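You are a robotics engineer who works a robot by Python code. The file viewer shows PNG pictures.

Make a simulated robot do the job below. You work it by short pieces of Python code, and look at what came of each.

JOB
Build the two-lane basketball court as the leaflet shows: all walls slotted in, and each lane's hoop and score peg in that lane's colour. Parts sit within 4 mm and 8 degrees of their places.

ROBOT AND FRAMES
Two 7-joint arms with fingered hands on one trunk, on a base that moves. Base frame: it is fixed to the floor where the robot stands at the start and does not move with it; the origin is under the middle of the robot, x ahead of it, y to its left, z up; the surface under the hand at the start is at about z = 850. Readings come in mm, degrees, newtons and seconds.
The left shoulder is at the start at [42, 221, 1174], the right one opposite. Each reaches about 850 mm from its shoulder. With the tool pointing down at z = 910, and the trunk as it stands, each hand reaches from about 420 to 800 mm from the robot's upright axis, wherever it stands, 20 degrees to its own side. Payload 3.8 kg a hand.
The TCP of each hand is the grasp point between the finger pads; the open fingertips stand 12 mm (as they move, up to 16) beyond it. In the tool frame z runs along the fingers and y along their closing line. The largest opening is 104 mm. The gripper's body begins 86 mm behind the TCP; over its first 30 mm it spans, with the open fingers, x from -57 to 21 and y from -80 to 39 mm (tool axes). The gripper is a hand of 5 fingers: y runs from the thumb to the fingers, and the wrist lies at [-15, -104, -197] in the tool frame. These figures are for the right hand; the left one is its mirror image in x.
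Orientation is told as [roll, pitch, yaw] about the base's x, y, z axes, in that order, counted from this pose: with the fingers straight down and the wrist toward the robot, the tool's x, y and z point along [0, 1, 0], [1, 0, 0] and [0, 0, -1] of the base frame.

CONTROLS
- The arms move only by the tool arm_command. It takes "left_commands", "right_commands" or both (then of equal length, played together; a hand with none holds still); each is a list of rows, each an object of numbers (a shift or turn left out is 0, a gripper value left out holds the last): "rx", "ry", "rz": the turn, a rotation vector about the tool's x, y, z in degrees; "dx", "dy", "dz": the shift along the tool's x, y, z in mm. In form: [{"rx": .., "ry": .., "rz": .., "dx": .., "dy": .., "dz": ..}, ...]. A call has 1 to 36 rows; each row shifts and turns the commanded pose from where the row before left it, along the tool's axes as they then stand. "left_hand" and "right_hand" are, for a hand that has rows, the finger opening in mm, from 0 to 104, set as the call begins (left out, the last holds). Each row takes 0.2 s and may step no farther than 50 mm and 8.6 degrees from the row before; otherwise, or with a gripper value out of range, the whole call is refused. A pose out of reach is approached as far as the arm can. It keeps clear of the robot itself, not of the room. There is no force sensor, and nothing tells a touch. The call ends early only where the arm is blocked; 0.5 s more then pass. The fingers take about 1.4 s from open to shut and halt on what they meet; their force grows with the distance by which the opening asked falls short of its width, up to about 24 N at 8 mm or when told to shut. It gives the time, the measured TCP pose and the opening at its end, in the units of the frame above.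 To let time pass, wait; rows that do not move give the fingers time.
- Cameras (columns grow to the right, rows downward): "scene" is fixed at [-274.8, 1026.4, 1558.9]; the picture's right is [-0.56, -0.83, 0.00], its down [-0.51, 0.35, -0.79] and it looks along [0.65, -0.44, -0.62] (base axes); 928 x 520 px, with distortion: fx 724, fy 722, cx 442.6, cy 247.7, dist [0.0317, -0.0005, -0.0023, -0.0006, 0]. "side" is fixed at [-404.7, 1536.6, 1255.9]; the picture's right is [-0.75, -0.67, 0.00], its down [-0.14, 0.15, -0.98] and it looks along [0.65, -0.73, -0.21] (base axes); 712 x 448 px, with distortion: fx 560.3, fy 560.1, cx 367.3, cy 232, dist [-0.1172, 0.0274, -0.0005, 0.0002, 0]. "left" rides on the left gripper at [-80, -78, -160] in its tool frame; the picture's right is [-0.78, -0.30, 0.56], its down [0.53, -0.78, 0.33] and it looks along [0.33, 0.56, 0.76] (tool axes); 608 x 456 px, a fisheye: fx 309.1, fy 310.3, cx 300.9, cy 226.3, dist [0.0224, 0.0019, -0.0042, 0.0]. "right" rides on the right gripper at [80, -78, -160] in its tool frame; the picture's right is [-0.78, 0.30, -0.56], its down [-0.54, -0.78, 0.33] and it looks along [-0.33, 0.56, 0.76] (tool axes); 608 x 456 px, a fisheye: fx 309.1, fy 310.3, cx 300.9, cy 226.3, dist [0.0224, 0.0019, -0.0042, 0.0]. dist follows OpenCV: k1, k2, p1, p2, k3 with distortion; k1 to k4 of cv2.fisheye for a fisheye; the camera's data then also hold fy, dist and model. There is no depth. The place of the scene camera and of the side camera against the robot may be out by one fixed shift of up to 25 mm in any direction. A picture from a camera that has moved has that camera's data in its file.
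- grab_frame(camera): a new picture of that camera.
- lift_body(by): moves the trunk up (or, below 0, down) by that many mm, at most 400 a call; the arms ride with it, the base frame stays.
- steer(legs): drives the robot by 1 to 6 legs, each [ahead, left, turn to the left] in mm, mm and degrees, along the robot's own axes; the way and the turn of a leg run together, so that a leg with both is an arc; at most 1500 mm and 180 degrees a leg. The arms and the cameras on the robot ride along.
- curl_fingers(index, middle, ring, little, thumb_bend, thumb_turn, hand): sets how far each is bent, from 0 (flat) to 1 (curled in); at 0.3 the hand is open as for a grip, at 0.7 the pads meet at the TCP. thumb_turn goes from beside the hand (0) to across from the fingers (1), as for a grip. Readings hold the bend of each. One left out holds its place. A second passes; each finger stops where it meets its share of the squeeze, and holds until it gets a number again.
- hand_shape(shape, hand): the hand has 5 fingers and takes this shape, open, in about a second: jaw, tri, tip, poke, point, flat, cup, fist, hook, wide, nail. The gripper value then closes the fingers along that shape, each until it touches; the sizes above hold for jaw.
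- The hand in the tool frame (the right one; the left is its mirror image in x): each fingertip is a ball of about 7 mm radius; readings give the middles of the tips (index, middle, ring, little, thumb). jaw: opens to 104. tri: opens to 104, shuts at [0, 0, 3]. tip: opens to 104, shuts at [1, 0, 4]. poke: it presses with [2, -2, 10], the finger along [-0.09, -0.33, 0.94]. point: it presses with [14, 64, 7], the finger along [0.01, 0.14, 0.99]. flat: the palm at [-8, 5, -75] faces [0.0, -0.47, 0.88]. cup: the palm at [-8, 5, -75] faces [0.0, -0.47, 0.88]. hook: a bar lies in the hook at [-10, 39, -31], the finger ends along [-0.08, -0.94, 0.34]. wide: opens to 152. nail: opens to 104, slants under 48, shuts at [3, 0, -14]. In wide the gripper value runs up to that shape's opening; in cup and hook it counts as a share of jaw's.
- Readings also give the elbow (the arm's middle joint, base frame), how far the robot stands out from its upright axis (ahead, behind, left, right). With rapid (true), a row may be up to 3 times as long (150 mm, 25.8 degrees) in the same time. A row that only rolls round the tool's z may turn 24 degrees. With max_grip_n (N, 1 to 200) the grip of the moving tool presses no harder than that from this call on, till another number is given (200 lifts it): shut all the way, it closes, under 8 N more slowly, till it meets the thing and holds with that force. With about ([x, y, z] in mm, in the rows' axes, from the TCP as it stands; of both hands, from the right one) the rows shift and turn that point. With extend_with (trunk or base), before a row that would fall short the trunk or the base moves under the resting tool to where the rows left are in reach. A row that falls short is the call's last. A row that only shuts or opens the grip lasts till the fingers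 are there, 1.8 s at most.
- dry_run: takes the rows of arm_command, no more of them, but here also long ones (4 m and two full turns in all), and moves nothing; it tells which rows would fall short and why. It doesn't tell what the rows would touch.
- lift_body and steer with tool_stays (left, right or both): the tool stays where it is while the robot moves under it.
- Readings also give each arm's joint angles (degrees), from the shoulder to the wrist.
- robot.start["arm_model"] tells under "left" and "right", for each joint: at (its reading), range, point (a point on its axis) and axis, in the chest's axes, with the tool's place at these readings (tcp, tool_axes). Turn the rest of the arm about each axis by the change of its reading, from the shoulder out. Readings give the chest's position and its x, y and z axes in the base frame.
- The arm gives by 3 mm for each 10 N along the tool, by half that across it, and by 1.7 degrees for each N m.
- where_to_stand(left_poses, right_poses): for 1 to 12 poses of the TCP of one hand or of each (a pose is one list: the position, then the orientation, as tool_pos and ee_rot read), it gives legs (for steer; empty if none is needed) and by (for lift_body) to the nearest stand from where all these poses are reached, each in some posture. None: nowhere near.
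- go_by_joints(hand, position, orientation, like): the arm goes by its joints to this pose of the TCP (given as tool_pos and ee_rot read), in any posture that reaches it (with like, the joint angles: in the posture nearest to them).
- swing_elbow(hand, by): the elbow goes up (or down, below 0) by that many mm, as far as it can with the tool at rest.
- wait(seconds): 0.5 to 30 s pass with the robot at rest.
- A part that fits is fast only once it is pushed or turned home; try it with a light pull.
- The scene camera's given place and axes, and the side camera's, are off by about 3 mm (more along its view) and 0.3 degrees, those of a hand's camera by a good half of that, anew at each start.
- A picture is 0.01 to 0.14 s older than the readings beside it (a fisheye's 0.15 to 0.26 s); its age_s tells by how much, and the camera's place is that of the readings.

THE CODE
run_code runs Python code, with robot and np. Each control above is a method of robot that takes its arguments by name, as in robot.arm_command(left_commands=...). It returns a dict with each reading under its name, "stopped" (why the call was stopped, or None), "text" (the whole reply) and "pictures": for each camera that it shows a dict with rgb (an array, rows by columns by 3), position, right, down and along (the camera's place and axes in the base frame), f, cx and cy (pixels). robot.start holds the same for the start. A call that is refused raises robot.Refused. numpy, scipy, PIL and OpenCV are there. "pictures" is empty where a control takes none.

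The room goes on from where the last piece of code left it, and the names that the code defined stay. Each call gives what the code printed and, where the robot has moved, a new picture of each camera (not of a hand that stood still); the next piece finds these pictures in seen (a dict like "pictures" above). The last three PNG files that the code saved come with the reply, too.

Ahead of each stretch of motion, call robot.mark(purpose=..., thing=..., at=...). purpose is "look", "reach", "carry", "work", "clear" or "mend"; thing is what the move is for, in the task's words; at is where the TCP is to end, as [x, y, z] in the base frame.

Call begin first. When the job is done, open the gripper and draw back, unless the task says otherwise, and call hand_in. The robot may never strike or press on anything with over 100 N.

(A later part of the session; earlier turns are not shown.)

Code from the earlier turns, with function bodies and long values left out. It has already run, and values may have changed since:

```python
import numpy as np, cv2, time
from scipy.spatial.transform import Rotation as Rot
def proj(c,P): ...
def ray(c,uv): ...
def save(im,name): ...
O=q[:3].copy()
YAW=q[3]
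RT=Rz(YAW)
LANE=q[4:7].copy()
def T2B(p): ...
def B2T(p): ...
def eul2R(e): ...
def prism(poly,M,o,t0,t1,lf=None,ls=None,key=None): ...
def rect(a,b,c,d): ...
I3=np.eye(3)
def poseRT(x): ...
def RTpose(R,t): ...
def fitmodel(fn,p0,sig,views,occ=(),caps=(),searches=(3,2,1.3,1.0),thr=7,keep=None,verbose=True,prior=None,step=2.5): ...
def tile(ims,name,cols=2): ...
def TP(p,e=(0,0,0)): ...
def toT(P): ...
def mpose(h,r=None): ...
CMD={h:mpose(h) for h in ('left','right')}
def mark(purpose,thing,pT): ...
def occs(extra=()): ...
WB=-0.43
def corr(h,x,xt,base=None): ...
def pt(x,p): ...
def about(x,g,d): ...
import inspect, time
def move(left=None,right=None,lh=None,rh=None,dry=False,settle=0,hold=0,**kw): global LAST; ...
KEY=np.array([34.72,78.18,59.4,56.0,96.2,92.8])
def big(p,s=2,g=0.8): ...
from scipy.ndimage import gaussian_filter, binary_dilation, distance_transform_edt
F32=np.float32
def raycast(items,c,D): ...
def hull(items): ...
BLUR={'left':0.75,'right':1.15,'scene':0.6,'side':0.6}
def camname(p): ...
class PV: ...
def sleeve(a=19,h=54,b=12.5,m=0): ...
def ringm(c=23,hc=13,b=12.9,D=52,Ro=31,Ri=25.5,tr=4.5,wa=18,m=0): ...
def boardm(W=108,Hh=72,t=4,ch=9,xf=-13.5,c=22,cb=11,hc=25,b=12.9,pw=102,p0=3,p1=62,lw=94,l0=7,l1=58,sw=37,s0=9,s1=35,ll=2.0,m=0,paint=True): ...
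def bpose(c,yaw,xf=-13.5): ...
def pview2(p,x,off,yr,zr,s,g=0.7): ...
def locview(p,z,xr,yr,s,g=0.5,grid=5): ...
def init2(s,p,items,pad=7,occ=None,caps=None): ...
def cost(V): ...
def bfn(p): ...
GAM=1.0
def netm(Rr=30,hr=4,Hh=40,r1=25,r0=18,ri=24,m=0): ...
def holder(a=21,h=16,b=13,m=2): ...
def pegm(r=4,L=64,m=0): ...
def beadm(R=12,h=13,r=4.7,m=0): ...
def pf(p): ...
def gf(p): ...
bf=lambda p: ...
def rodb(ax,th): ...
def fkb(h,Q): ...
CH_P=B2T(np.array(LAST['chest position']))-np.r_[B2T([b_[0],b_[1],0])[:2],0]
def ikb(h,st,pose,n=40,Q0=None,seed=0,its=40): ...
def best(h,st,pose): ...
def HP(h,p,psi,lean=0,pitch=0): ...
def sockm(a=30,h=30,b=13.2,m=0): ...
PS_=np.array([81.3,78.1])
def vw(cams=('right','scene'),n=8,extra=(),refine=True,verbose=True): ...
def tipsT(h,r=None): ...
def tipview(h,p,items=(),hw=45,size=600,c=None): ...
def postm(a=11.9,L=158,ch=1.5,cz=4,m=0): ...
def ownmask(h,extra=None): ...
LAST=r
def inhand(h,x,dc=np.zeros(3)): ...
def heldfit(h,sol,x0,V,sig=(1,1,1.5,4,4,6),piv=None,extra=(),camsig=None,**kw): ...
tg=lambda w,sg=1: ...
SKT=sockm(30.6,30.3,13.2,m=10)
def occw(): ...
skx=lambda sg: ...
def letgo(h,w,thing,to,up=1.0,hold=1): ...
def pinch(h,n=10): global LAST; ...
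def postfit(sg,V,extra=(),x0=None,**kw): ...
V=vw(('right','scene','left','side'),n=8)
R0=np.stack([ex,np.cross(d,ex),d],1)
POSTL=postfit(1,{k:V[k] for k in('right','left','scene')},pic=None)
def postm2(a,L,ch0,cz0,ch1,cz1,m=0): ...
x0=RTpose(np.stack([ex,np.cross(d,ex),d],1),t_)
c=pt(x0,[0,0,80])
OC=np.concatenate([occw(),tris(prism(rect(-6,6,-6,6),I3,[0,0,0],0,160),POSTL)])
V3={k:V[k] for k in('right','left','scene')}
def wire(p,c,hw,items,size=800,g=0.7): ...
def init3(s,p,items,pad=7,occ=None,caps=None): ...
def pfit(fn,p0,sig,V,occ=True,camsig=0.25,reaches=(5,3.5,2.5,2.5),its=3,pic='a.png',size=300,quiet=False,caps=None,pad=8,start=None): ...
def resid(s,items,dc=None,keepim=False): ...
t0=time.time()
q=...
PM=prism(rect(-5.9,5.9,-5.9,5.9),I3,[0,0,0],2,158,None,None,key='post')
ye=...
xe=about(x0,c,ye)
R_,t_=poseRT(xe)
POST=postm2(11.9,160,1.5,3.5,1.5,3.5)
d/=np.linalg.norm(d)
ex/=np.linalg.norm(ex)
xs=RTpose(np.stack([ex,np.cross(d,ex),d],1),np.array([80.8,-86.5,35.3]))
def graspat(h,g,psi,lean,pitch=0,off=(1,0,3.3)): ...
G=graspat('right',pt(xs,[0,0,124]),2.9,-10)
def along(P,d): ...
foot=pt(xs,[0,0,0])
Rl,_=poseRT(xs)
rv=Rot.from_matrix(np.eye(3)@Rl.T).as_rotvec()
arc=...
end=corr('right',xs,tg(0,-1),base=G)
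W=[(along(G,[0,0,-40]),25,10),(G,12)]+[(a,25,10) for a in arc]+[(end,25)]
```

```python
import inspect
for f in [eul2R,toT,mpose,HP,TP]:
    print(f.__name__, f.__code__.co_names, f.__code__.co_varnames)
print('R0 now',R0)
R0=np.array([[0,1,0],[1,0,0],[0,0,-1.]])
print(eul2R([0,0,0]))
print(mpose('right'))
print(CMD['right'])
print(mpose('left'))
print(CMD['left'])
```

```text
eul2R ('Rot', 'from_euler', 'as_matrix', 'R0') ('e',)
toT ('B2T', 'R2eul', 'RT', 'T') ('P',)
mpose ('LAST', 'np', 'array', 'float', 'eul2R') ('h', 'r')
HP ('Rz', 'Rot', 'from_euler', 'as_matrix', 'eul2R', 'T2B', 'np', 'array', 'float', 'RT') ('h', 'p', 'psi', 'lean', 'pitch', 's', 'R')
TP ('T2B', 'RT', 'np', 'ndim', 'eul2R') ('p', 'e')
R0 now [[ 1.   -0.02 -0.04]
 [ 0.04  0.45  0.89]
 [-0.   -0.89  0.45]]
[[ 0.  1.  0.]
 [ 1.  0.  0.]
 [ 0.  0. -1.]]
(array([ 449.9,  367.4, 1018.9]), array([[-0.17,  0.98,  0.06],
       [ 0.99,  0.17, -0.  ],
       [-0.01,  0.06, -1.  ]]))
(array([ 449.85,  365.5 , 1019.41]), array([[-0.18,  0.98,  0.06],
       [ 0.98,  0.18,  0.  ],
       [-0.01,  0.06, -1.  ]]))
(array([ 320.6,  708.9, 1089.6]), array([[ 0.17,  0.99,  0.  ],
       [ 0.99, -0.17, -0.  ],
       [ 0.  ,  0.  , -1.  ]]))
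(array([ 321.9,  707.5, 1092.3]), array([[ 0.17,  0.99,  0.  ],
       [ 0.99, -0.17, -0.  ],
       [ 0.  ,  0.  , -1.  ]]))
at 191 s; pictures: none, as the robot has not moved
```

```python
import types
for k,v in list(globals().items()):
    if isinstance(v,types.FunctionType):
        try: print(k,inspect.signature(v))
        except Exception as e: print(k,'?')
print(toT(mpose('right')), toT(CMD['right']))
print('RT',RT,'O',O,'YAW',YAW)
print('xs',xs,'POSTL',POSTL)
```

```text
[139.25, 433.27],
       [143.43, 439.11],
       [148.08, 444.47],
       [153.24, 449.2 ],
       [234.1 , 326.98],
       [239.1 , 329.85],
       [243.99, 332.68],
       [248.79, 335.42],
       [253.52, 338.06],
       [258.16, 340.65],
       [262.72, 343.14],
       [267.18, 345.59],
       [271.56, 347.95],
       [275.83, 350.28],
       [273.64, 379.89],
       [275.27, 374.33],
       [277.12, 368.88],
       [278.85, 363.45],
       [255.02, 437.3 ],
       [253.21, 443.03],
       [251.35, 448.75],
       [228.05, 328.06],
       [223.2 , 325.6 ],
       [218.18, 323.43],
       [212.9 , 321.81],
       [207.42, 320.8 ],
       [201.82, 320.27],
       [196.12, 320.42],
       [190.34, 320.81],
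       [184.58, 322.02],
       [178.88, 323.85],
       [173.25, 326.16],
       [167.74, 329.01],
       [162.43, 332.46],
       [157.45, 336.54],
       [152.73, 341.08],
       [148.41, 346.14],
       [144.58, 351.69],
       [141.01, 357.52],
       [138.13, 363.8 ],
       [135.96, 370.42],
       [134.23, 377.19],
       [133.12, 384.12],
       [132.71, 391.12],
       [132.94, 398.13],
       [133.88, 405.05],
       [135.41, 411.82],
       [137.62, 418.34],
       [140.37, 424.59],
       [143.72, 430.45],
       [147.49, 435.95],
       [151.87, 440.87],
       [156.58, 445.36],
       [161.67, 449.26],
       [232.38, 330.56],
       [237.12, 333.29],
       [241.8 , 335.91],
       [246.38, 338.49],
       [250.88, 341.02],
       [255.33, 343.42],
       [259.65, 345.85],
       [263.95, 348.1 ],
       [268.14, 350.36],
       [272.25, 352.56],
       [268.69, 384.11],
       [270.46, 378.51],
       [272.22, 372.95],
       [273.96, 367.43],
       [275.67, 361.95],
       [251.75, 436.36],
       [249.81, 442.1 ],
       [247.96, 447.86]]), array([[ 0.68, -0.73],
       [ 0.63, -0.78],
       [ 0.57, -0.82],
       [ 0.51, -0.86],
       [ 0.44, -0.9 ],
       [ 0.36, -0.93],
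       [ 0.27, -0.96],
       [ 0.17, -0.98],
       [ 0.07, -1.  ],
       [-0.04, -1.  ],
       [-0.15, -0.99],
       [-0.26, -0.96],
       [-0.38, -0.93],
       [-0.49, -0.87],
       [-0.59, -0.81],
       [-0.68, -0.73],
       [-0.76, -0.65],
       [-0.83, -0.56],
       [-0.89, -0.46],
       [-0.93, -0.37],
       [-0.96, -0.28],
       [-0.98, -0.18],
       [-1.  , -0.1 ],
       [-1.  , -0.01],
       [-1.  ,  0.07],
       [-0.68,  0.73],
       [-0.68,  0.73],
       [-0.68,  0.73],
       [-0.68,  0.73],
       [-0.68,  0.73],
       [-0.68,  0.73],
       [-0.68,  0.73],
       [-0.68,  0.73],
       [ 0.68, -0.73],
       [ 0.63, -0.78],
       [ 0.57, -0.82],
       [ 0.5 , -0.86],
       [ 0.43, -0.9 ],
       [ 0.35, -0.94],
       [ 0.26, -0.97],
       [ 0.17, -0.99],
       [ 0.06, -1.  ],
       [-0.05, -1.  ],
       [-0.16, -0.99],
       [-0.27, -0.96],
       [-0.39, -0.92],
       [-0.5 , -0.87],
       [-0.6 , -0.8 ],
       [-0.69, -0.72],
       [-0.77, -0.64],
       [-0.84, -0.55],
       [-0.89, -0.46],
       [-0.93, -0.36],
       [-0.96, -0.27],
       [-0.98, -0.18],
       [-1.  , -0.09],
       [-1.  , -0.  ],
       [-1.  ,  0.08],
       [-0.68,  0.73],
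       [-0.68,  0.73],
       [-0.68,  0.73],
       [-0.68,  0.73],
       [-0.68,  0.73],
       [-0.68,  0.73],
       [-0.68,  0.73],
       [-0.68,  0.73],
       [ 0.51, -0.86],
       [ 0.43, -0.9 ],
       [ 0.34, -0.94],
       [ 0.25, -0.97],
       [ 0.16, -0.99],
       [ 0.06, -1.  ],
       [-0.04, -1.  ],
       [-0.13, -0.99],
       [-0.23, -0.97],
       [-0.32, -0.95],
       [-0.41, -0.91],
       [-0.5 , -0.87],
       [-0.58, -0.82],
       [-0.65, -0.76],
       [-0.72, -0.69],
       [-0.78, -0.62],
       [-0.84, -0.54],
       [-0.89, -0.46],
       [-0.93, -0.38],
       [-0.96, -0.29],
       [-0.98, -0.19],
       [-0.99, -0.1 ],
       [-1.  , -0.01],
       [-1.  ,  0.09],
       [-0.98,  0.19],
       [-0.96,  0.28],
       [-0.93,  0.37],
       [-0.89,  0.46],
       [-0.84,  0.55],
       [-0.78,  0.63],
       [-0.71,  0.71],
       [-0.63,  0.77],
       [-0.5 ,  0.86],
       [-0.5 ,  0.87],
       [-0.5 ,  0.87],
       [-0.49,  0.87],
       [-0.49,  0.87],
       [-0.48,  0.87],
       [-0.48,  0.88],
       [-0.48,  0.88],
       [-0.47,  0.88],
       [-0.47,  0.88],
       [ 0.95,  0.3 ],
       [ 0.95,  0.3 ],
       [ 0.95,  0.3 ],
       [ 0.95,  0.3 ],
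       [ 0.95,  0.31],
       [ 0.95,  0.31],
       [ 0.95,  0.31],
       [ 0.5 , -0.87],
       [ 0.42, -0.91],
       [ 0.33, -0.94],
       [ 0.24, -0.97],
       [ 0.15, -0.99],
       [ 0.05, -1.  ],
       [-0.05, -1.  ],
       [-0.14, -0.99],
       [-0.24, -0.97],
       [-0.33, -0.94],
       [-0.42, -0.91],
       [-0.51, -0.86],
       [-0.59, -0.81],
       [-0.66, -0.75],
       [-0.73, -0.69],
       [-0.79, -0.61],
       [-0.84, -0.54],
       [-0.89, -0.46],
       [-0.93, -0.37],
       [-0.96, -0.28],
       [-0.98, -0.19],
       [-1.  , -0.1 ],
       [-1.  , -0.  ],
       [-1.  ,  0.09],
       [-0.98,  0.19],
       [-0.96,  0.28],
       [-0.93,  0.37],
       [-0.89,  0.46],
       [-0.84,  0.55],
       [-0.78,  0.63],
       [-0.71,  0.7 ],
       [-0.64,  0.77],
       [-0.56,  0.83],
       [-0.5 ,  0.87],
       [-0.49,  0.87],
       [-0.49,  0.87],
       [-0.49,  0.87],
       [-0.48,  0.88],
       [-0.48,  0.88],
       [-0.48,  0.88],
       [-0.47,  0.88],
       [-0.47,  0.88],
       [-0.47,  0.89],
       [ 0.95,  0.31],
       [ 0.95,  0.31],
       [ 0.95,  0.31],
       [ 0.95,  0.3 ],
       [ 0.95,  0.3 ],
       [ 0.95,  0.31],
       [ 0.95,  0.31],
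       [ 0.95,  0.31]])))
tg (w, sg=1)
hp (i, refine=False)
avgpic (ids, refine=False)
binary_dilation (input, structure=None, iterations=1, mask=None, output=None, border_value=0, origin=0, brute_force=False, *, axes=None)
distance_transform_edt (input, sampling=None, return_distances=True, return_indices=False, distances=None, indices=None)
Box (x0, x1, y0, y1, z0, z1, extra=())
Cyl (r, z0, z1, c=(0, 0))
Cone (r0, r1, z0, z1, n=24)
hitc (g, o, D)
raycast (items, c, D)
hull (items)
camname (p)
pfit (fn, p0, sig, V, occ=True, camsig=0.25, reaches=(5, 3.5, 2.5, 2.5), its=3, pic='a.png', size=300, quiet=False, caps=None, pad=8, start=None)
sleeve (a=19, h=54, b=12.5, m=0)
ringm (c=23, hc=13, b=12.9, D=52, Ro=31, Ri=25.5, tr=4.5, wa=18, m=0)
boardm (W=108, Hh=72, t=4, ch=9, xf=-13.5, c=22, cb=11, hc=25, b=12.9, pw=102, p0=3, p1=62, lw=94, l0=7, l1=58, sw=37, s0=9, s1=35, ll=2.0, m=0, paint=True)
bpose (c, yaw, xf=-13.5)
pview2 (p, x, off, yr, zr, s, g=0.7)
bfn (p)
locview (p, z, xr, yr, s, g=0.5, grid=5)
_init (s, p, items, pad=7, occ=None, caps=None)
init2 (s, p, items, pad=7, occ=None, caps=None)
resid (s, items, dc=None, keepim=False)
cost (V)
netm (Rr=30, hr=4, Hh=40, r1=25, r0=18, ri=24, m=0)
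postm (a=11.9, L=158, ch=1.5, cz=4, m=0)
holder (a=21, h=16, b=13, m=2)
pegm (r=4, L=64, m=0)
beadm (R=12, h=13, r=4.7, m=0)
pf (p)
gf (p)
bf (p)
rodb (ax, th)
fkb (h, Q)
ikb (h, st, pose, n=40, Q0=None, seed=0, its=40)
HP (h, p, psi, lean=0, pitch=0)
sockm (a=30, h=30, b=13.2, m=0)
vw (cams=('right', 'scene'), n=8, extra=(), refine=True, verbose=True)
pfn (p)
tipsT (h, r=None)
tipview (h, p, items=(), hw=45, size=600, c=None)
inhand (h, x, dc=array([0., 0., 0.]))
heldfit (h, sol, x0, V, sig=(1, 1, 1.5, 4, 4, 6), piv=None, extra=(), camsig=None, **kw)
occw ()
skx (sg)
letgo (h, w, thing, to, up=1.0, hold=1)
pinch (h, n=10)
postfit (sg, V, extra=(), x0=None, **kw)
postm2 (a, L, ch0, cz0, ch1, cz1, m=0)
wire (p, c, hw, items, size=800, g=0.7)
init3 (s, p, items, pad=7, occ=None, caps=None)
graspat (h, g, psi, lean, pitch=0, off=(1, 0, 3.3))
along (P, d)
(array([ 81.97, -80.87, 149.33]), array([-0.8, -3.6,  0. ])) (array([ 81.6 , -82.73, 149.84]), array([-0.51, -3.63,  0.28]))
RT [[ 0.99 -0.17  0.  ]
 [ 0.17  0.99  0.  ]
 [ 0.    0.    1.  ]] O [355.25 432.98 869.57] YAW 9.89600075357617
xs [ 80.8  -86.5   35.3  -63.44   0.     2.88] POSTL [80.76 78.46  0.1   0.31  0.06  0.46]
at 191 s; pictures: none, as the robot has not moved
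```

```python
def sg_(v):
    out=[]
    for n,p in inspect.signature(v).parameters.items():
        if p.default is inspect._empty: out.append(('**' if p.kind==p.VAR_KEYWORD else '*' if p.kind==p.VAR_POSITIONAL else '')+n)
        else:
            r=repr(p.default); out.append(n+'='+(r if len(r)<30 else '..'))
    return ','.join(out)
for k,v in list(globals().items()):
    if isinstance(v,types.FunctionType) and v.__module__ in ('__main__',None,globals().get('__name__')):
        print(k+'('+sg_(v)+')',end='; ')
```

```text
crop(p,cT,hw,size=440,g=0.8,sh=True); camR(c); proj(c,P); ray(c,uv); onz(c,uv,z); tri(obs); save(im,name); zoom(pic,x0,y0,x1,y1,s=6,name=None,grid=10,gamma=1.0,pts=None,lines=None); ortho(pic,xr,yr,z,s=2,name=None,grid=50,gamma=1.0,lines=None); grab(cam,n=1); zz(x0,y0,s); sb(a,b); lz(a,b); rz(a,b); sc(a,b); sd(a,b); sa(a,b); adj(c,d); orthon(c); res(p); planeview(pic,O,ex,ey,xr,yr,s,gamma=1.0); sharp(pic,sg=1.0,k=1.5); samp(im,uv); prep(pic); edge_meas(pic,P,T,search=3,kind='any',thr=6,tl=1.0); Rz(a); seg(a,b,n,m=0.08); court_pts(d); polymask(shape,poly); camsof(p); cp(p); rr(q); T2B(p); B2T(p); tview(pic,ur,vr,w,s=4,gamma=1.0,grid=20,lines=None); tt(**k); wview(pic,u,vr,wr,s=4,gamma=0.6,grid=10,lines=None); eul2R(e); R2eul(R); rod(a,t); fk(h,q); ik(h,p,R,q0,it=60,ns=0.15); stand_chest(u,v,hd=0,dz=0); ikT(h,stand,p,e,q0=None,**k); best(h,st,pose); triangulate(poly); prism(poly,M,o,t0,t1,lf=None,ls=None,key=None); rect(a,b,c,d); circ(r,n=32,c=(0, 0)); decal(poly,M,o,li=None,lo=None); endwall(H,tc,tw,L=168,t=5,nv=156,tab=8,nw=3.1,panel=None); sidewall(f=-120.1,b=123.4,k1=-56.2,k2=63,h1=30,h2=70,t=5.05,nf=-107.5,nb=108.2,tc=3.2,tw=40,tab=8,nw=2.9,fl=0.9,fh=6,n1=16.2,n2=36.8); poseRT(x); RTpose(R,t); tris(m,x); hidden(c,P,TR,eps=0.8); caphid(c,P,caps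); samples(m,x,pic,occ,caps=(),step=2.5,endpx=1.8); spts(m,x,S); meas(pic,P,T,pol,search,thr); fitmodel(fn,p0,sig,views,occ=(),caps=(),searches=(3, 2, 1.3, 1.0),thr=7,keep=None,verbose=True,prior=None,step=2.5); show(pic,items,name=None,occ=(),caps=(),box=None,size=900,gamma=0.7,pad=14,both=False); tile(ims,name,cols=2); above(P,k); rail(P,k); f(p,e=(0, 0, 0)); TP(p,e=(0, 0, 0)); toT(P); mpose(h,r=None); angd(A,B); dense(start,wps); sample_path(start,wps,N=None); torows(start,poses); status(r,hands=('left', 'right')); move(left=None,right=None,lh=None,rh=None,dry=False,settle=0,hold=0,**kw); grip(h,w,**kw); dryposes(h,poses); drive(u,v,hd=0,stay=None); mark(purpose,thing,pT); shape(h,s); toolcorr(h); courtsamples(); handcaps(h,r=None); armcaps(h,r=None); allcaps(r=None); occs(extra=()); look(cam,n=5,refine=True,extra=(),verbose=True); lanesamples(); lanepol(pic,P,T); refcam(p,extra=(),verbose=True,rec=None,sp=1.5,sr=0.2); kfw(P,k); capview(pic,caps,s=2); ownmask(h,extra=None); wait(s); curl(h,**k); quad(); views(hands=('left', 'right'),own='left',n=6,extra=(),fixed=('side', 'scene')); capsfor(k); fitpart(m,x0,V,sig=(2, 2, 2, 1, 3, 2),searches=(4, 3, 2, 1.2),own=None,**kw); repic(rec,extra=()); courtmesh(p); corr(h,x,xt,base=None); pt(x,p); kin(P,k); shift(h,d,e=None,base=None); courtcheck(V,extra=()); kbw(P,k); about(x,g,d); setcaps(V); search(m,x0,V,g,rng,n=3000,keep=None,seed=0,top=3,blur=1.5); gpose(p); same(a,b,box,name); get(t); fb(p); face(pic,x,vr,wr,s,lines=None); seq(h,st,poses,q0=None); tiltR(yaw,tilt); reframe(d); allsol(h,st,p,e,n=14); chestT(r=None); ikN(h,p,R,q0,**k); fs(p); face2(pic,x,ur,wr,s,side=-1); fitplaced(n,V,held,sig=..); notchfit(n,v,V,held); swreport(x,v,V); swstep(x,wps,v,ws=None,settle=2,searches=(4, 3, 2, 1.2),extra_views=()); crossview(V,x,v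,name='b.png'); swmeas(x0,v,n=8,rng=(3, 3, 4, 8, 5, 6),pic=True); prof(p,A,B,n=120,wd=None); rotT(axis,deg); frontview(V,v,name='b.png'); swlook(x,v); turnabout(P,gT,axis,deg,d=(0, 0, 0)); kp(P,k); pview(p,y,off,xr,zr,s,g=0.6); fn(q); fn2(q); swfind(xl,rng=(3, 3, 4, 8, 5, 25),n=4,fixed=('scene',),pic=True); headmask(p); swst(xt,v,rng=None,n=8,pic=True,meas_only=None); big(p,s=2,g=0.8); keysamples(k); bpol(pic,P,T,B); rs1(k,d=..); tg(w,sg=1); hp(i,refine=False); avgpic(ids,refine=False); Box(x0,x1,y0,y1,z0,z1,extra=()); Cyl(r,z0,z1,c=(0, 0)); Cone(r0,r1,z0,z1,n=24); hitc(g,o,D); raycast(items,c,D); hull(items); camname(p); pfit(fn,p0,sig,V,occ=True,camsig=0.25,reaches=(5, 3.5, 2.5, 2.5),its=3,pic='a.png',size=300,quiet=False,caps=None,pad=8,start=None); sleeve(a=19,h=54,b=12.5,m=0); ringm(c=23,hc=13,b=12.9,D=52,Ro=31,Ri=25.5,tr=4.5,wa=18,m=0); boardm(W=108,Hh=72,t=4,ch=9,xf=-13.5,c=22,cb=11,hc=25,b=12.9,pw=102,p0=3,p1=62,lw=94,l0=7,l1=58,sw=37,s0=9,s1=35,ll=2.0,m=0,paint=True); bpose(c,yaw,xf=-13.5); pview2(p,x,off,yr,zr,s,g=0.7); bfn(p); locview(p,z,xr,yr,s,g=0.5,grid=5); _init(s,p,items,pad=7,occ=None,caps=None); init2(s,p,items,pad=7,occ=None,caps=None); resid(s,items,dc=None,keepim=False); cost(V); netm(Rr=30,hr=4,Hh=40,r1=25,r0=18,ri=24,m=0); postm(a=11.9,L=158,ch=1.5,cz=4,m=0); holder(a=21,h=16,b=13,m=2); pegm(r=4,L=64,m=0); beadm(R=12,h=13,r=4.7,m=0); pf(p); gf(p); bf(p); rodb(ax,th); fkb(h,Q); ikb(h,st,pose,n=40,Q0=None,seed=0,its=40); HP(h,p,psi,lean=0,pitch=0); sockm(a=30,h=30,b=13.2,m=0); vw(cams=('right', 'scene'),n=8,extra=(),refine=True,verbose=True); pfn(p); tipsT(h,r=None); tipview(h,p,items=(),hw=45,size=600,c=None); inhand(h,x,dc=array([0., 0., 0.])); heldfit(h,sol,x0,V,sig=(1, 1, 1.5, 4, 4, 6),piv=None,extra=(),camsig=None,**kw); occw(); skx(sg); letgo(h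,w,thing,to,up=1.0,hold=1); pinch(h,n=10); postfit(sg,V,extra=(),x0=None,**kw); postm2(a,L,ch0,cz0,ch1,cz1,m=0); wire(p,c,hw,items,size=800,g=0.7); init3(s,p,items,pad=7,occ=None,caps=None); graspat(h,g,psi,lean,pitch=0,off=(1, 0, 3.3)); along(P,d); sg_(v);
at 191 s; pictures: none, as the robot has not moved
```

```python
import dis
def gl(f):
    names=set()
    def rec(c):
        for ins in dis.get_instructions(c):
            if ins.opname in('LOAD_GLOBAL',): names.add(ins.argval)
        for k in c.co_consts:
            if isinstance(k,types.CodeType): rec(k)
    rec(f.__code__); return names
start_=['move','pinch','letgo','grip','curl','shape','wait','drive','mark','best','ikb','graspat','along','shift','corr','about','pt','poseRT','RTpose','rotT','turnabout','vw','look','refcam','crop','big','tview','wire','tipview','tipsT','pfit','heldfit','postfit','occs','occw','tg','skx','inhand','dryposes','HP','TP','toT','mpose','tile','save']
seen_=set(); todo=list(start_); data={}
import builtins
while todo:
    n=todo.pop()
    if n in seen_: continue
    seen_.add(n)
    v=globals().get(n,None)
    if isinstance(v,types.FunctionType) and v.__globals__ is globals():
        for m in gl(v):
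            if hasattr(builtins,m) and m not in globals(): continue
            data.setdefault(m,set()).add(n); todo.append(m)
for m,users in sorted(data.items()):
    v=globals().get(m,'MISSING')
    if isinstance(v,(types.FunctionType,types.ModuleType)): continue
    print(m,type(v).__name__,getattr(v,'shape',len(v) if hasattr(v,'__len__') and not isinstance(v,type) else ''),sorted(users)[:5])
```

```text
AM dict 2 ['best', 'fkb', 'ikb']
ARM dict 2 ['fk']
BODY list 21 ['ownmask']
CD dict 4 ['look']
CH_P ndarray (3,) ['ikb']
CH_R ndarray (3, 3) ['ikb']
CMD dict 2 ['corr', 'drive', 'dryposes', 'move', 'shift']
F32 type <attribute 'shape' of 'numpy.generic' objects> ['pfit']
HC dict 2 ['look']
HIST list 101 ['look']
KEY ndarray (6,) ['refcam']
LANE ndarray (3,) ['lanesamples']
LAST dict 25 ['armcaps', 'drive', 'handcaps', 'look', 'mpose']
O ndarray (3,) ['B2T', 'T2B']
PLACED dict 6 ['occs', 'occw']
POST list 1 ['postfit']
PS_ ndarray (2,) ['postfit', 'skx', 'tg']
PV type  ['pfit']
R0 ndarray (3, 3) ['R2eul', 'eul2R']
RT ndarray (3, 3) ['B2T', 'HP', 'T2B', 'TP', 'corr']
Rot type  ['HP', 'R2eul', 'RTpose', 'Rz', 'about']
SKT list 1 ['postfit']
Slerp type  ['sample_path']
WB float  ['skx']
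YAW float64 () ['drive']
robot Robot <function Robot.__getattr__.<locals>.call at 0x7fe5212ca2a0> ['curl', 'drive', 'dryposes', 'grab', 'grip']
at 191 s; pictures: none, as the robot has not moved
```

```python
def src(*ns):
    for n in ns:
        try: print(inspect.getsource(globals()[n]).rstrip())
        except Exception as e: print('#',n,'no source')
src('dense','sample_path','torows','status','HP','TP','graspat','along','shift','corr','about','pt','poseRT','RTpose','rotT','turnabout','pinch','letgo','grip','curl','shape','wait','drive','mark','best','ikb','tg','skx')
print(KEY,LANE,WB,CH_P,PS_)
```

```text
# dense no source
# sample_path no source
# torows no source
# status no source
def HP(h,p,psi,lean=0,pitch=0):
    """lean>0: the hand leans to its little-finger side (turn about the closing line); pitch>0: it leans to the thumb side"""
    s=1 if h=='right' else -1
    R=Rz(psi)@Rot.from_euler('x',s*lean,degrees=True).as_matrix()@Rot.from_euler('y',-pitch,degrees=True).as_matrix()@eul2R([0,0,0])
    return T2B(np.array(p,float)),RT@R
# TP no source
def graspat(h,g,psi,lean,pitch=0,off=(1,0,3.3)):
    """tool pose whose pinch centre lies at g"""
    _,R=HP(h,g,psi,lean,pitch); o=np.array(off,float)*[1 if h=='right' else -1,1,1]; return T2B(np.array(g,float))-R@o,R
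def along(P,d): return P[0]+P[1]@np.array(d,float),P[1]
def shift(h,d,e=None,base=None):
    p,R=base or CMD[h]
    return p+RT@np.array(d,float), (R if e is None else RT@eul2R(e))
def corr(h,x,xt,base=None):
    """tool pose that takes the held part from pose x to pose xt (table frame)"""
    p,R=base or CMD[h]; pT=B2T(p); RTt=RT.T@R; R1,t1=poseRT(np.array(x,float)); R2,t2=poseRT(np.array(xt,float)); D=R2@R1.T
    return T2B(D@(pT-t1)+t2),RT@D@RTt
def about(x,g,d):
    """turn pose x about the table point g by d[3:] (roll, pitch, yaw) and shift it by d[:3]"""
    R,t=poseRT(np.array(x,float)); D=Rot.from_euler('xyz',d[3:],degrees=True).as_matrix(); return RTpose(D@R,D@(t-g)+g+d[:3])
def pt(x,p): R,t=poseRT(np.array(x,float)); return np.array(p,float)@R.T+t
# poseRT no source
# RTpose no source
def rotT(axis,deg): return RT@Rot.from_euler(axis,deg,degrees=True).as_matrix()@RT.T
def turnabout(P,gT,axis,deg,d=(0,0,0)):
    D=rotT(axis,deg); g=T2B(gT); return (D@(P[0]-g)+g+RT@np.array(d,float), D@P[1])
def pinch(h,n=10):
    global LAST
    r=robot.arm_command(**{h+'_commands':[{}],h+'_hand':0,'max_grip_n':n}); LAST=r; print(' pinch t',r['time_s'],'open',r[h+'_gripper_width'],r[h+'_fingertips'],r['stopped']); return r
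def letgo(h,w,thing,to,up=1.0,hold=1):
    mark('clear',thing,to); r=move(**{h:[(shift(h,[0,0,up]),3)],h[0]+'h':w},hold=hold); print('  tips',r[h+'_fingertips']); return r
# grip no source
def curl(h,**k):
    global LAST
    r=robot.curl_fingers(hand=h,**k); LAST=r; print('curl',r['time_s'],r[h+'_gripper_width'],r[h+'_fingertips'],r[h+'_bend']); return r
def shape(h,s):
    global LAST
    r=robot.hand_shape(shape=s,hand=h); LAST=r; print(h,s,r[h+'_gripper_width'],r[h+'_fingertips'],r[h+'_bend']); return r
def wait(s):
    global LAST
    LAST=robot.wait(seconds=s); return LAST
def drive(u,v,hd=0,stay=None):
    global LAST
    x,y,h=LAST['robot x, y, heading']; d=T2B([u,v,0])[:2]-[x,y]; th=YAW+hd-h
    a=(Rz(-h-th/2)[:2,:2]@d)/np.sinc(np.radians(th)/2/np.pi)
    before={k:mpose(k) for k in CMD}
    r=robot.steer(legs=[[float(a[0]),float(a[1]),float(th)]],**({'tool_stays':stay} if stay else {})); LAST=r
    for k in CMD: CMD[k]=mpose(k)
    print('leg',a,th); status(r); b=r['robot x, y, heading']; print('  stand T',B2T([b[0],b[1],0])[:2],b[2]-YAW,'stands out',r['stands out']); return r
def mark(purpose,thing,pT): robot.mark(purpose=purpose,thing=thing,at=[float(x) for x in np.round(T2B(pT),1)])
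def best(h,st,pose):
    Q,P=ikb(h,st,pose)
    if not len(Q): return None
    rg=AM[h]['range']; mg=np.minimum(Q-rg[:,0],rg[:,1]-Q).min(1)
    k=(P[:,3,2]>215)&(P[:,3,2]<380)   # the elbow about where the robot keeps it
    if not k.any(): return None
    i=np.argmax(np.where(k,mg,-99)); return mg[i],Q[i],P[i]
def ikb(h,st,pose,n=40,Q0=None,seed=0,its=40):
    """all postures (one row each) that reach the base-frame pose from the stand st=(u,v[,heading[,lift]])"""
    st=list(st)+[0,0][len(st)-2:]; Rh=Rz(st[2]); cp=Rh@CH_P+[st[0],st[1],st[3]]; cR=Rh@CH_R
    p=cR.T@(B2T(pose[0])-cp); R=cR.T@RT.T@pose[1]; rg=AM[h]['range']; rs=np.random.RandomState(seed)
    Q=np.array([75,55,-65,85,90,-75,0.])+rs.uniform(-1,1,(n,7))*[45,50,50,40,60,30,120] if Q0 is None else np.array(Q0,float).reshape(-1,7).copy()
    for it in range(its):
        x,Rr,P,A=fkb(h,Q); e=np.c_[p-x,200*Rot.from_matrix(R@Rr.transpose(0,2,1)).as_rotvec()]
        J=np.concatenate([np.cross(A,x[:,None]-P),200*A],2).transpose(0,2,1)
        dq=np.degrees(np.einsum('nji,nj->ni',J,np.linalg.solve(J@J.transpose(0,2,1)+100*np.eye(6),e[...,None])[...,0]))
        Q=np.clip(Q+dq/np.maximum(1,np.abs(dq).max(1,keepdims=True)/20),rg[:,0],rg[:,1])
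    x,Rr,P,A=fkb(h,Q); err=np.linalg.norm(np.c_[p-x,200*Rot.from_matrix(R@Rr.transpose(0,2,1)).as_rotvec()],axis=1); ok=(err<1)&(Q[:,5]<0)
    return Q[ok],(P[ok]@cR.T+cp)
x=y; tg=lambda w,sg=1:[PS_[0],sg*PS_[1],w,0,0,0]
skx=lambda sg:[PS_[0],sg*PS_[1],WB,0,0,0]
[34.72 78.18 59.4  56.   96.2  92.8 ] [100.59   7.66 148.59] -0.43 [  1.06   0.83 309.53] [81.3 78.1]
at 191 s; pictures: none, as the robot has not moved
```

```python
V=vw(('right','left','scene','side'),n=6)
print(xs, pt(xs,[0,0,160]))
ims=[wire(V[k],(78,-10,70),120,[(POST,xs),(POST,POSTL)],size=700) for k in ('right','left','scene','side')]
tile(ims,'a.png',2)
save(big(V['scene'],1.5),'b.png')
save(big(V['right'],2),'c.png')
```

```text
right cam refit [-1.74  0.41  0.61 -0.02 -0.1   0.1   0.21] 350 of 528 med px 0.09
left cam refit [-2.12  0.74 -0.18 -0.06  0.05  0.05  0.12] 323 of 371 med px 0.06
scene cam refit [-1.36 -0.1  -0.18 -0.   -0.   -0.02  0.23] 231 of 234 med px 0.07
[ 80.8  -86.5   35.3  -63.44   0.     2.88] [ 73.6   56.43 106.85]
at 191 s; pictures: a.png, b.png, c.png
```

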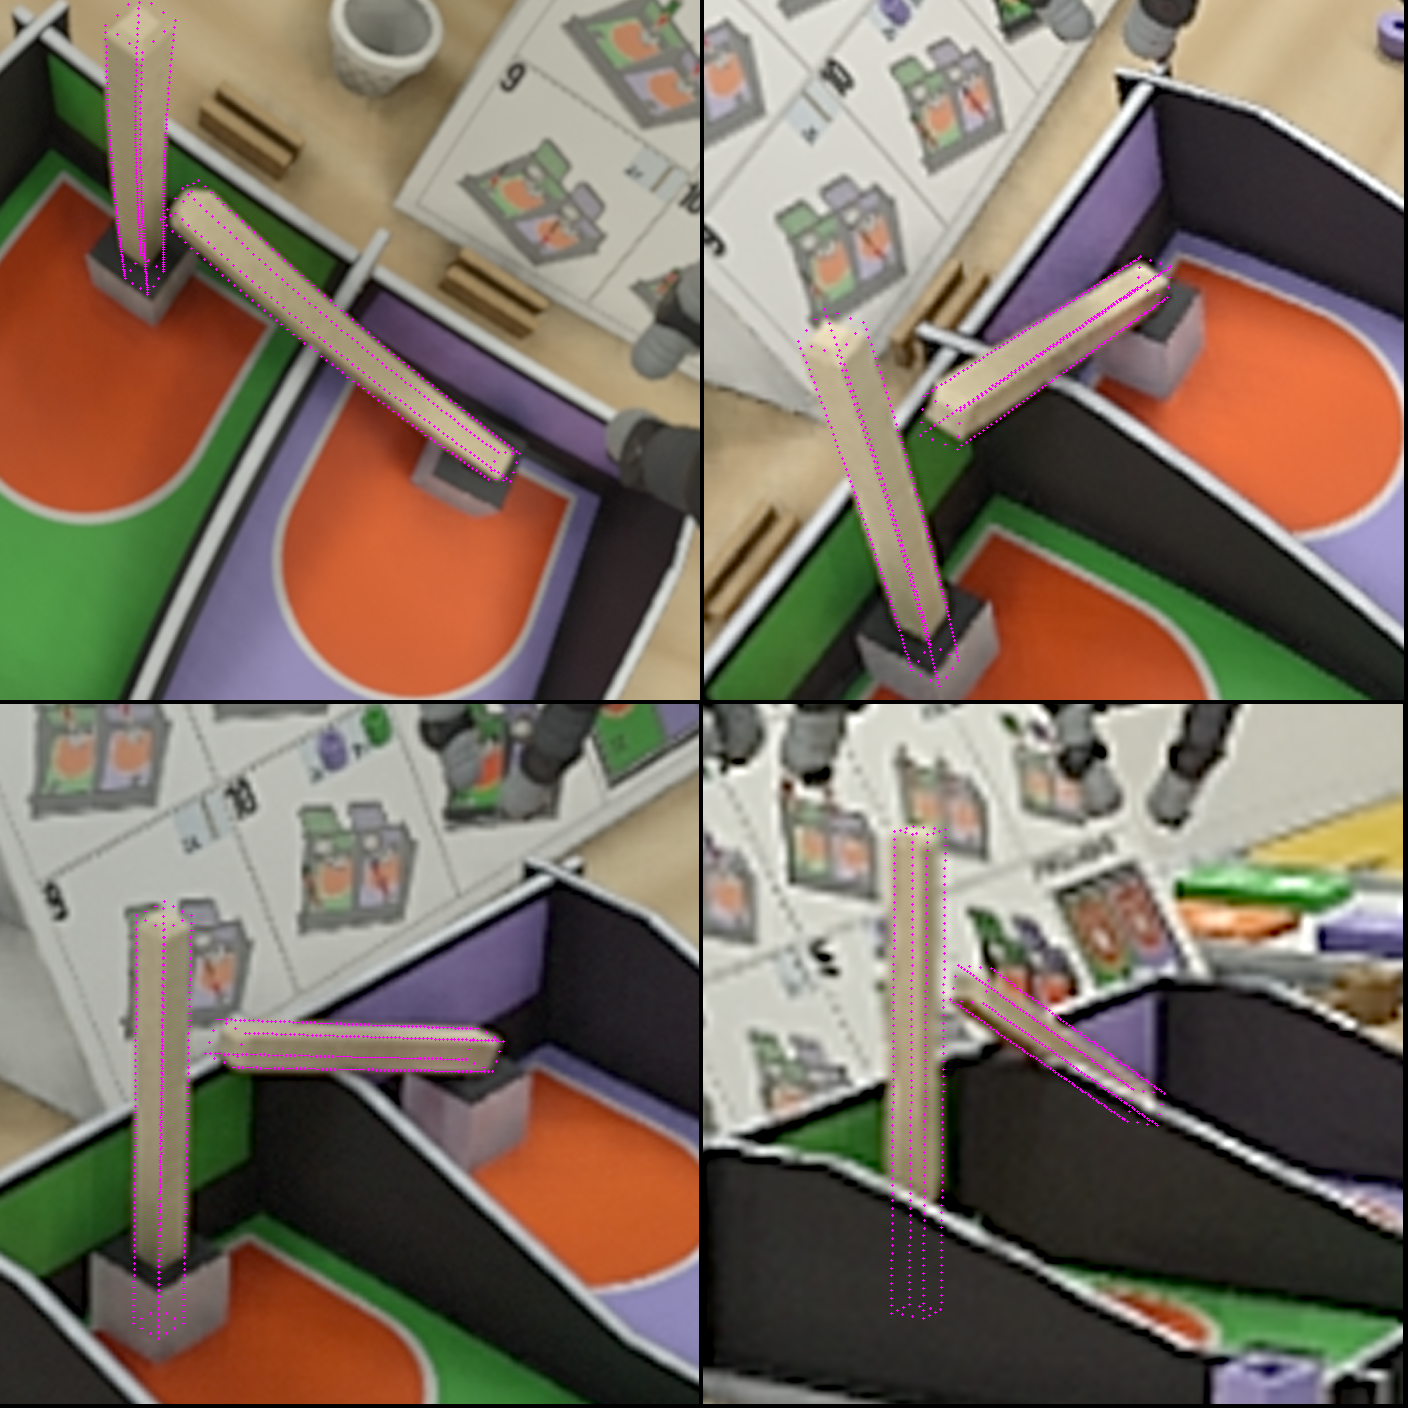

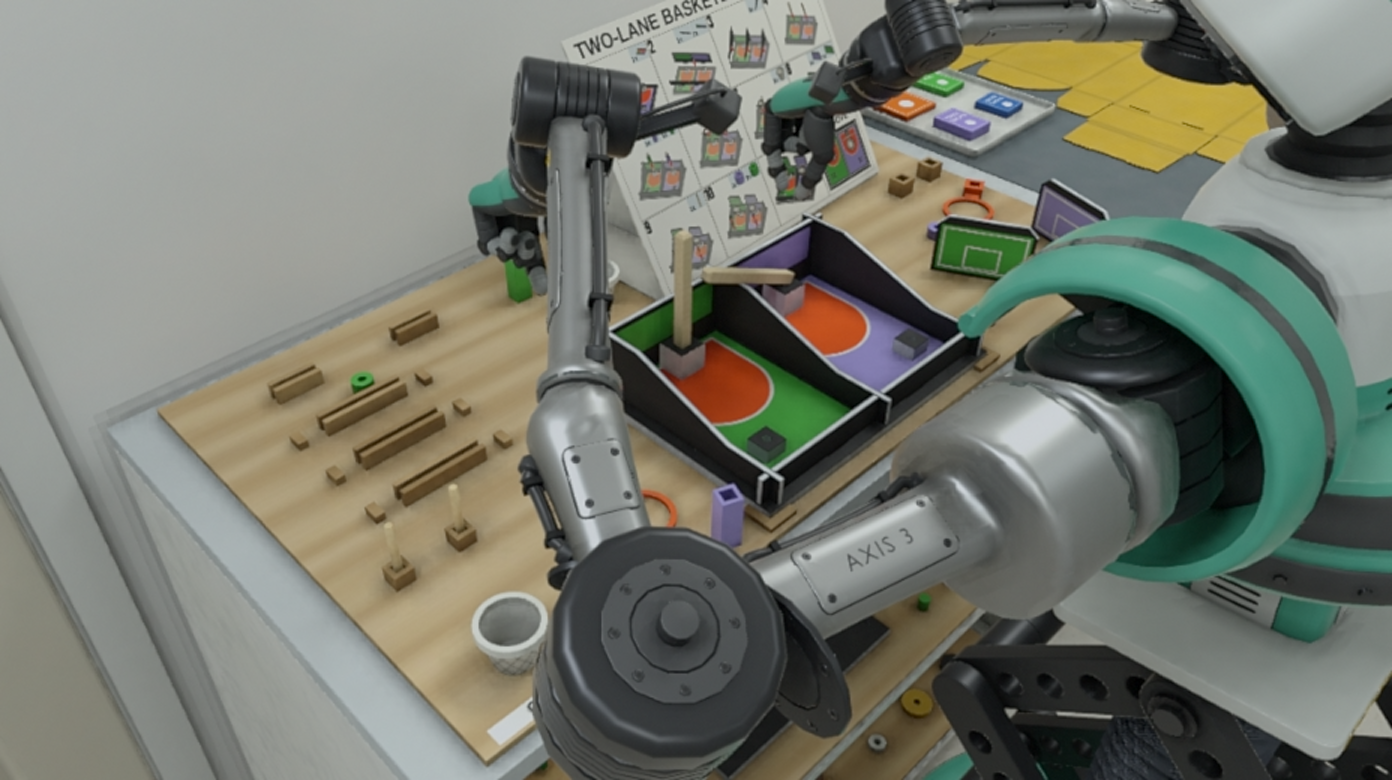

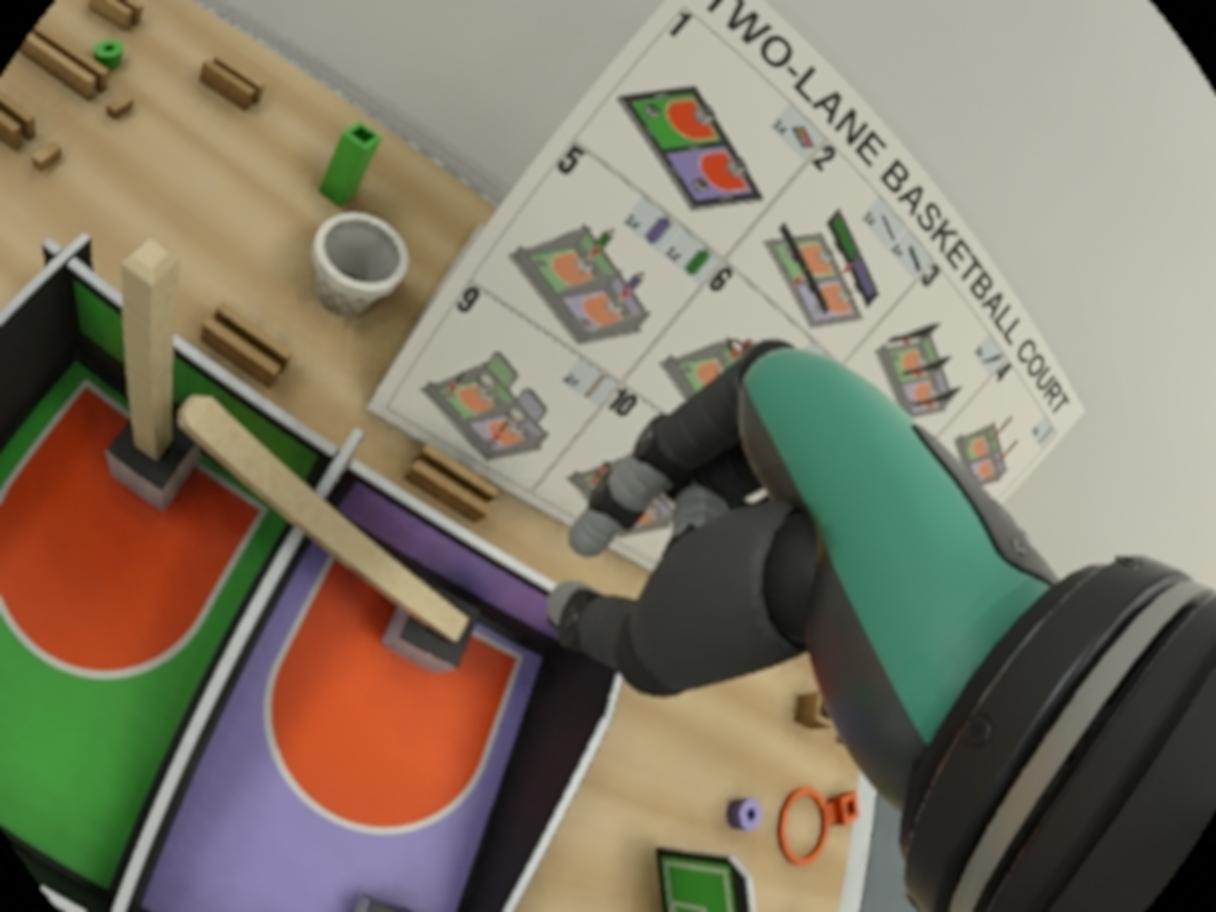

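```python
Rp_,tp_=poseRT(np.array(xs,float))
gpt=pt(xs,[0,0,124]); print('pinch point',gpt)
G=graspat('right',gpt,2.9,-10)
print('G',toT(G))
xe=[81.3,-78.1,36,0,0,0]
def lerp_pose(a,b,f):
    Ra,ta=poseRT(np.array(a,float)); Rb,tb=poseRT(np.array(b,float))
    rv=Rot.from_matrix(Rb@Ra.T).as_rotvec()
    return RTpose(Rot.from_rotvec(rv*f).as_matrix()@Ra,ta+(tb-ta)*f)
for f_ in (0,0.25,.5,.75,1):
    xm=lerp_pose(xs,xe,f_); Pm=corr('right',xs,xm,G); b_=best('right',(-427,1),Pm)
    print(f_,np.round(xm,1),np.round(toT(Pm)[0],1),np.round(toT(Pm)[1],1),None if b_ is None else (round(b_[0],1),np.round(b_[1]).tolist()))
Pm=corr('right',xs,[81.3,-78.1,0,0,0,0],G); b_=best('right',(-427,1),Pm); print(np.round(toT(Pm)[0],1),b_[0],np.round(b_[1]),np.round(b_[2]))
print(LAST['right_joints'] if 'right_joints' in LAST else list(LAST.keys()))
W_=[(along(G,[0,0,-40]),30),(G,15)]+[(corr('right',xs,lerp_pose(xs,xe,f_),G),30) for f_ in (.25,.5,.75,1)]+[(Pm,20)]
r=move(right=W_,dry=True)
```

```text
pinch point [75.22 24.27 90.75]
G (array([75.24, 23.86, 94.17]), array([-10. ,   0. ,   2.9]))
0 [ 80.8 -86.5  35.3 -63.4   0.    2.9] [75.2 23.9 94.2] [-10.    0.    2.9] (np.float64(34.7), [110.0, 16.0, -106.0, 101.0, 62.0, -80.0, 84.0])
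0.25 [ 80.9 -84.4  35.5 -47.6  -0.3   2.2] [ 77.    5.7 122.3] [ 5.9 -0.3  2.2] (np.float64(34.0), [111.0, 31.0, -103.0, 110.0, 63.0, -69.0, 87.0])
0.5 [ 81.  -82.3  35.6 -31.7  -0.4   1.4] [ 78.7 -19.3 143.8] [21.7 -0.4  1.5] (np.float64(27.7), [115.0, 44.0, -107.0, 116.0, 65.0, -52.0, 90.0])
0.75 [ 81.2 -80.2  35.8 -15.9  -0.3   0.7] [ 80.2 -49.1 157.1] [37.6 -0.3  0.7] (np.float64(24.6), [118.0, 56.0, -114.0, 119.0, 68.0, -34.0, 90.0])
1 [ 81.3 -78.1  36.    0.    0.   -0. ] [ 81.3 -81.3 161.2] [53.4 -0.   0. ] (np.float64(24.9), [107.0, 68.0, -108.0, 119.0, 79.0, -19.0, 77.0])
[ 81.3 -81.3 125.2] 26.208325348363076 [ 107.   66. -114.  118.   71.  -14.   83.] [[-386. -150.  305.]
 [-387. -219.  305.]
 [-352. -300.  312.]
 [-245. -476.  318.]
 [-158. -416.  289.]
 [ -23. -249.  230.]
 [  10. -213.  204.]]
['stopped', 'text', 'time_s', 'left_tool_pos', 'left_ee_rot', 'left_gripper_width', 'left_shape', 'left_bend', 'left_fingertips', 'left_joint angles', 'left_elbow', 'right_tool_pos', 'right_ee_rot', 'right_gripper_width', 'right_shape', 'right_bend', 'right_fingertips', 'right_joint angles', 'right_elbow', 'trunk travel left (down, up)', 'robot x, y, heading', 'stands out', 'chest position', 'chest axes', 'pictures']
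19 rows; every row is in reach
right fingertips at the last pose, as now bent (base frame): [[458.0, 375.0, 995.0], [456.0, 317.0, 1021.0], [457.0, 301.0, 1012.0], [458.0, 291.0, 1007.0], [436.0, 369.0, 993.0]]
at 191 s; pictures: scene, side
```

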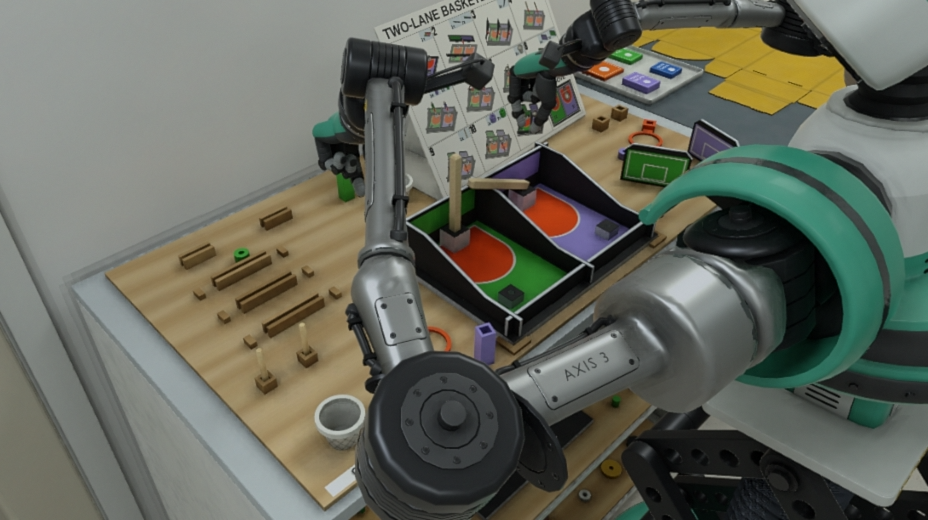

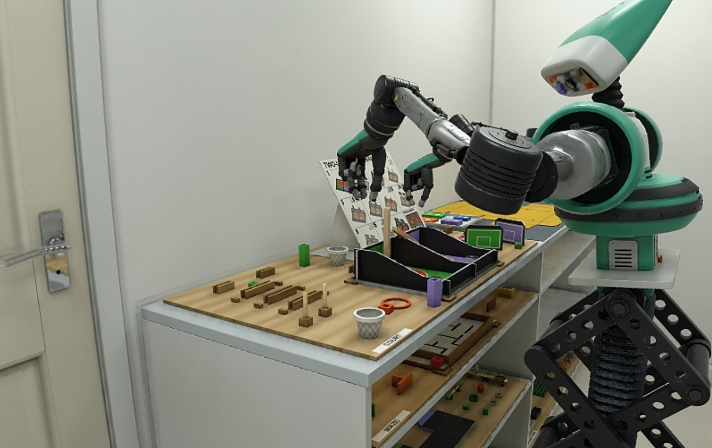

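```python
OFFT=np.array([1.5,-0.3,0])
G=graspat('right',gpt+OFFT,2.9,-10)
mark('mend','second post (dropped)',toT(G)[0])
r=move(right=[(along(G,[0,0,-30]),25)],rh=32,settle=2)
print(r['right_fingertips'],r['right_gripper_width'],r['right_shape'])
V=vw(('right','left','scene'),n=8)
xs2=heldfit('right',POST,xs,V,sig=(1.5,1.5,1.5,1.5,3,1.5),piv=pt(xs,[0,0,90]),extra=[(SKT,skx(-1))],occ=occw())
print(pt(xs2,[0,0,124]),gpt)
tile([wire(V[k],(78,0,85),90,[(POST,xs2),(POST,POSTL)],size=650) for k in ('right','left','scene')],'b.png',3)
```

```text
8 rows t 192.5 stopped None chest [-67.6, 358.7, 1178.1] base [-65.7, 360.6, 10.0]
  right T [ 76.8  30.  124.9] [-10.1   0.    3.1] off cmd [0.4 1.2 1.2] [-0.1  0.   0.2] open 32.5 q [94, 16, -85, 99, 50, -95, 72]
  elbows [[-100.0, -276.0, 294.0]]
[[0.1, 22.6, 3.0], [-8.6, -3.8, -47.4], [-24.8, -7.0, -55.0], [-36.5, -8.1, -62.3], [0.3, -23.8, 3.4]] 32.5 tip
right cam refit [-1.55  0.24  1.36 -0.1  -0.11 -0.    0.28] 285 of 397 med px 0.09
left cam refit [-2.27  1.51 -0.37 -0.09  0.04  0.05  0.11] 318 of 371 med px 0.06
scene cam refit [-1.48  0.05 -0.11 -0.01 -0.01 -0.02  0.22] 229 of 234 med px 0.07
   steps [3.02, 1.27, 1.2, 0.25, 0.05]
 held [82.1, -88.82, 35.28, -63.87, -2.33, 2.01] d [0.91, -2.02, -0.66, -0.31, -2.35, -0.87] sd [0.19, 0.24, 0.29, 0.07, 0.32, 0.17] {'right': (2017, 6.0), 'left': (1475, 8.7), 'scene': (1425, 6.3)} {'right': [0.9, 0.1, -0.4], 'left': [0.6, 0.0, 0.3], 'scene': [0.6, -0.2, 0.7]}
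[75.97 22.36 89.85] [75.22 24.27 90.75]
at 193 s; pictures: scene, right, side, a.png, b.png
```

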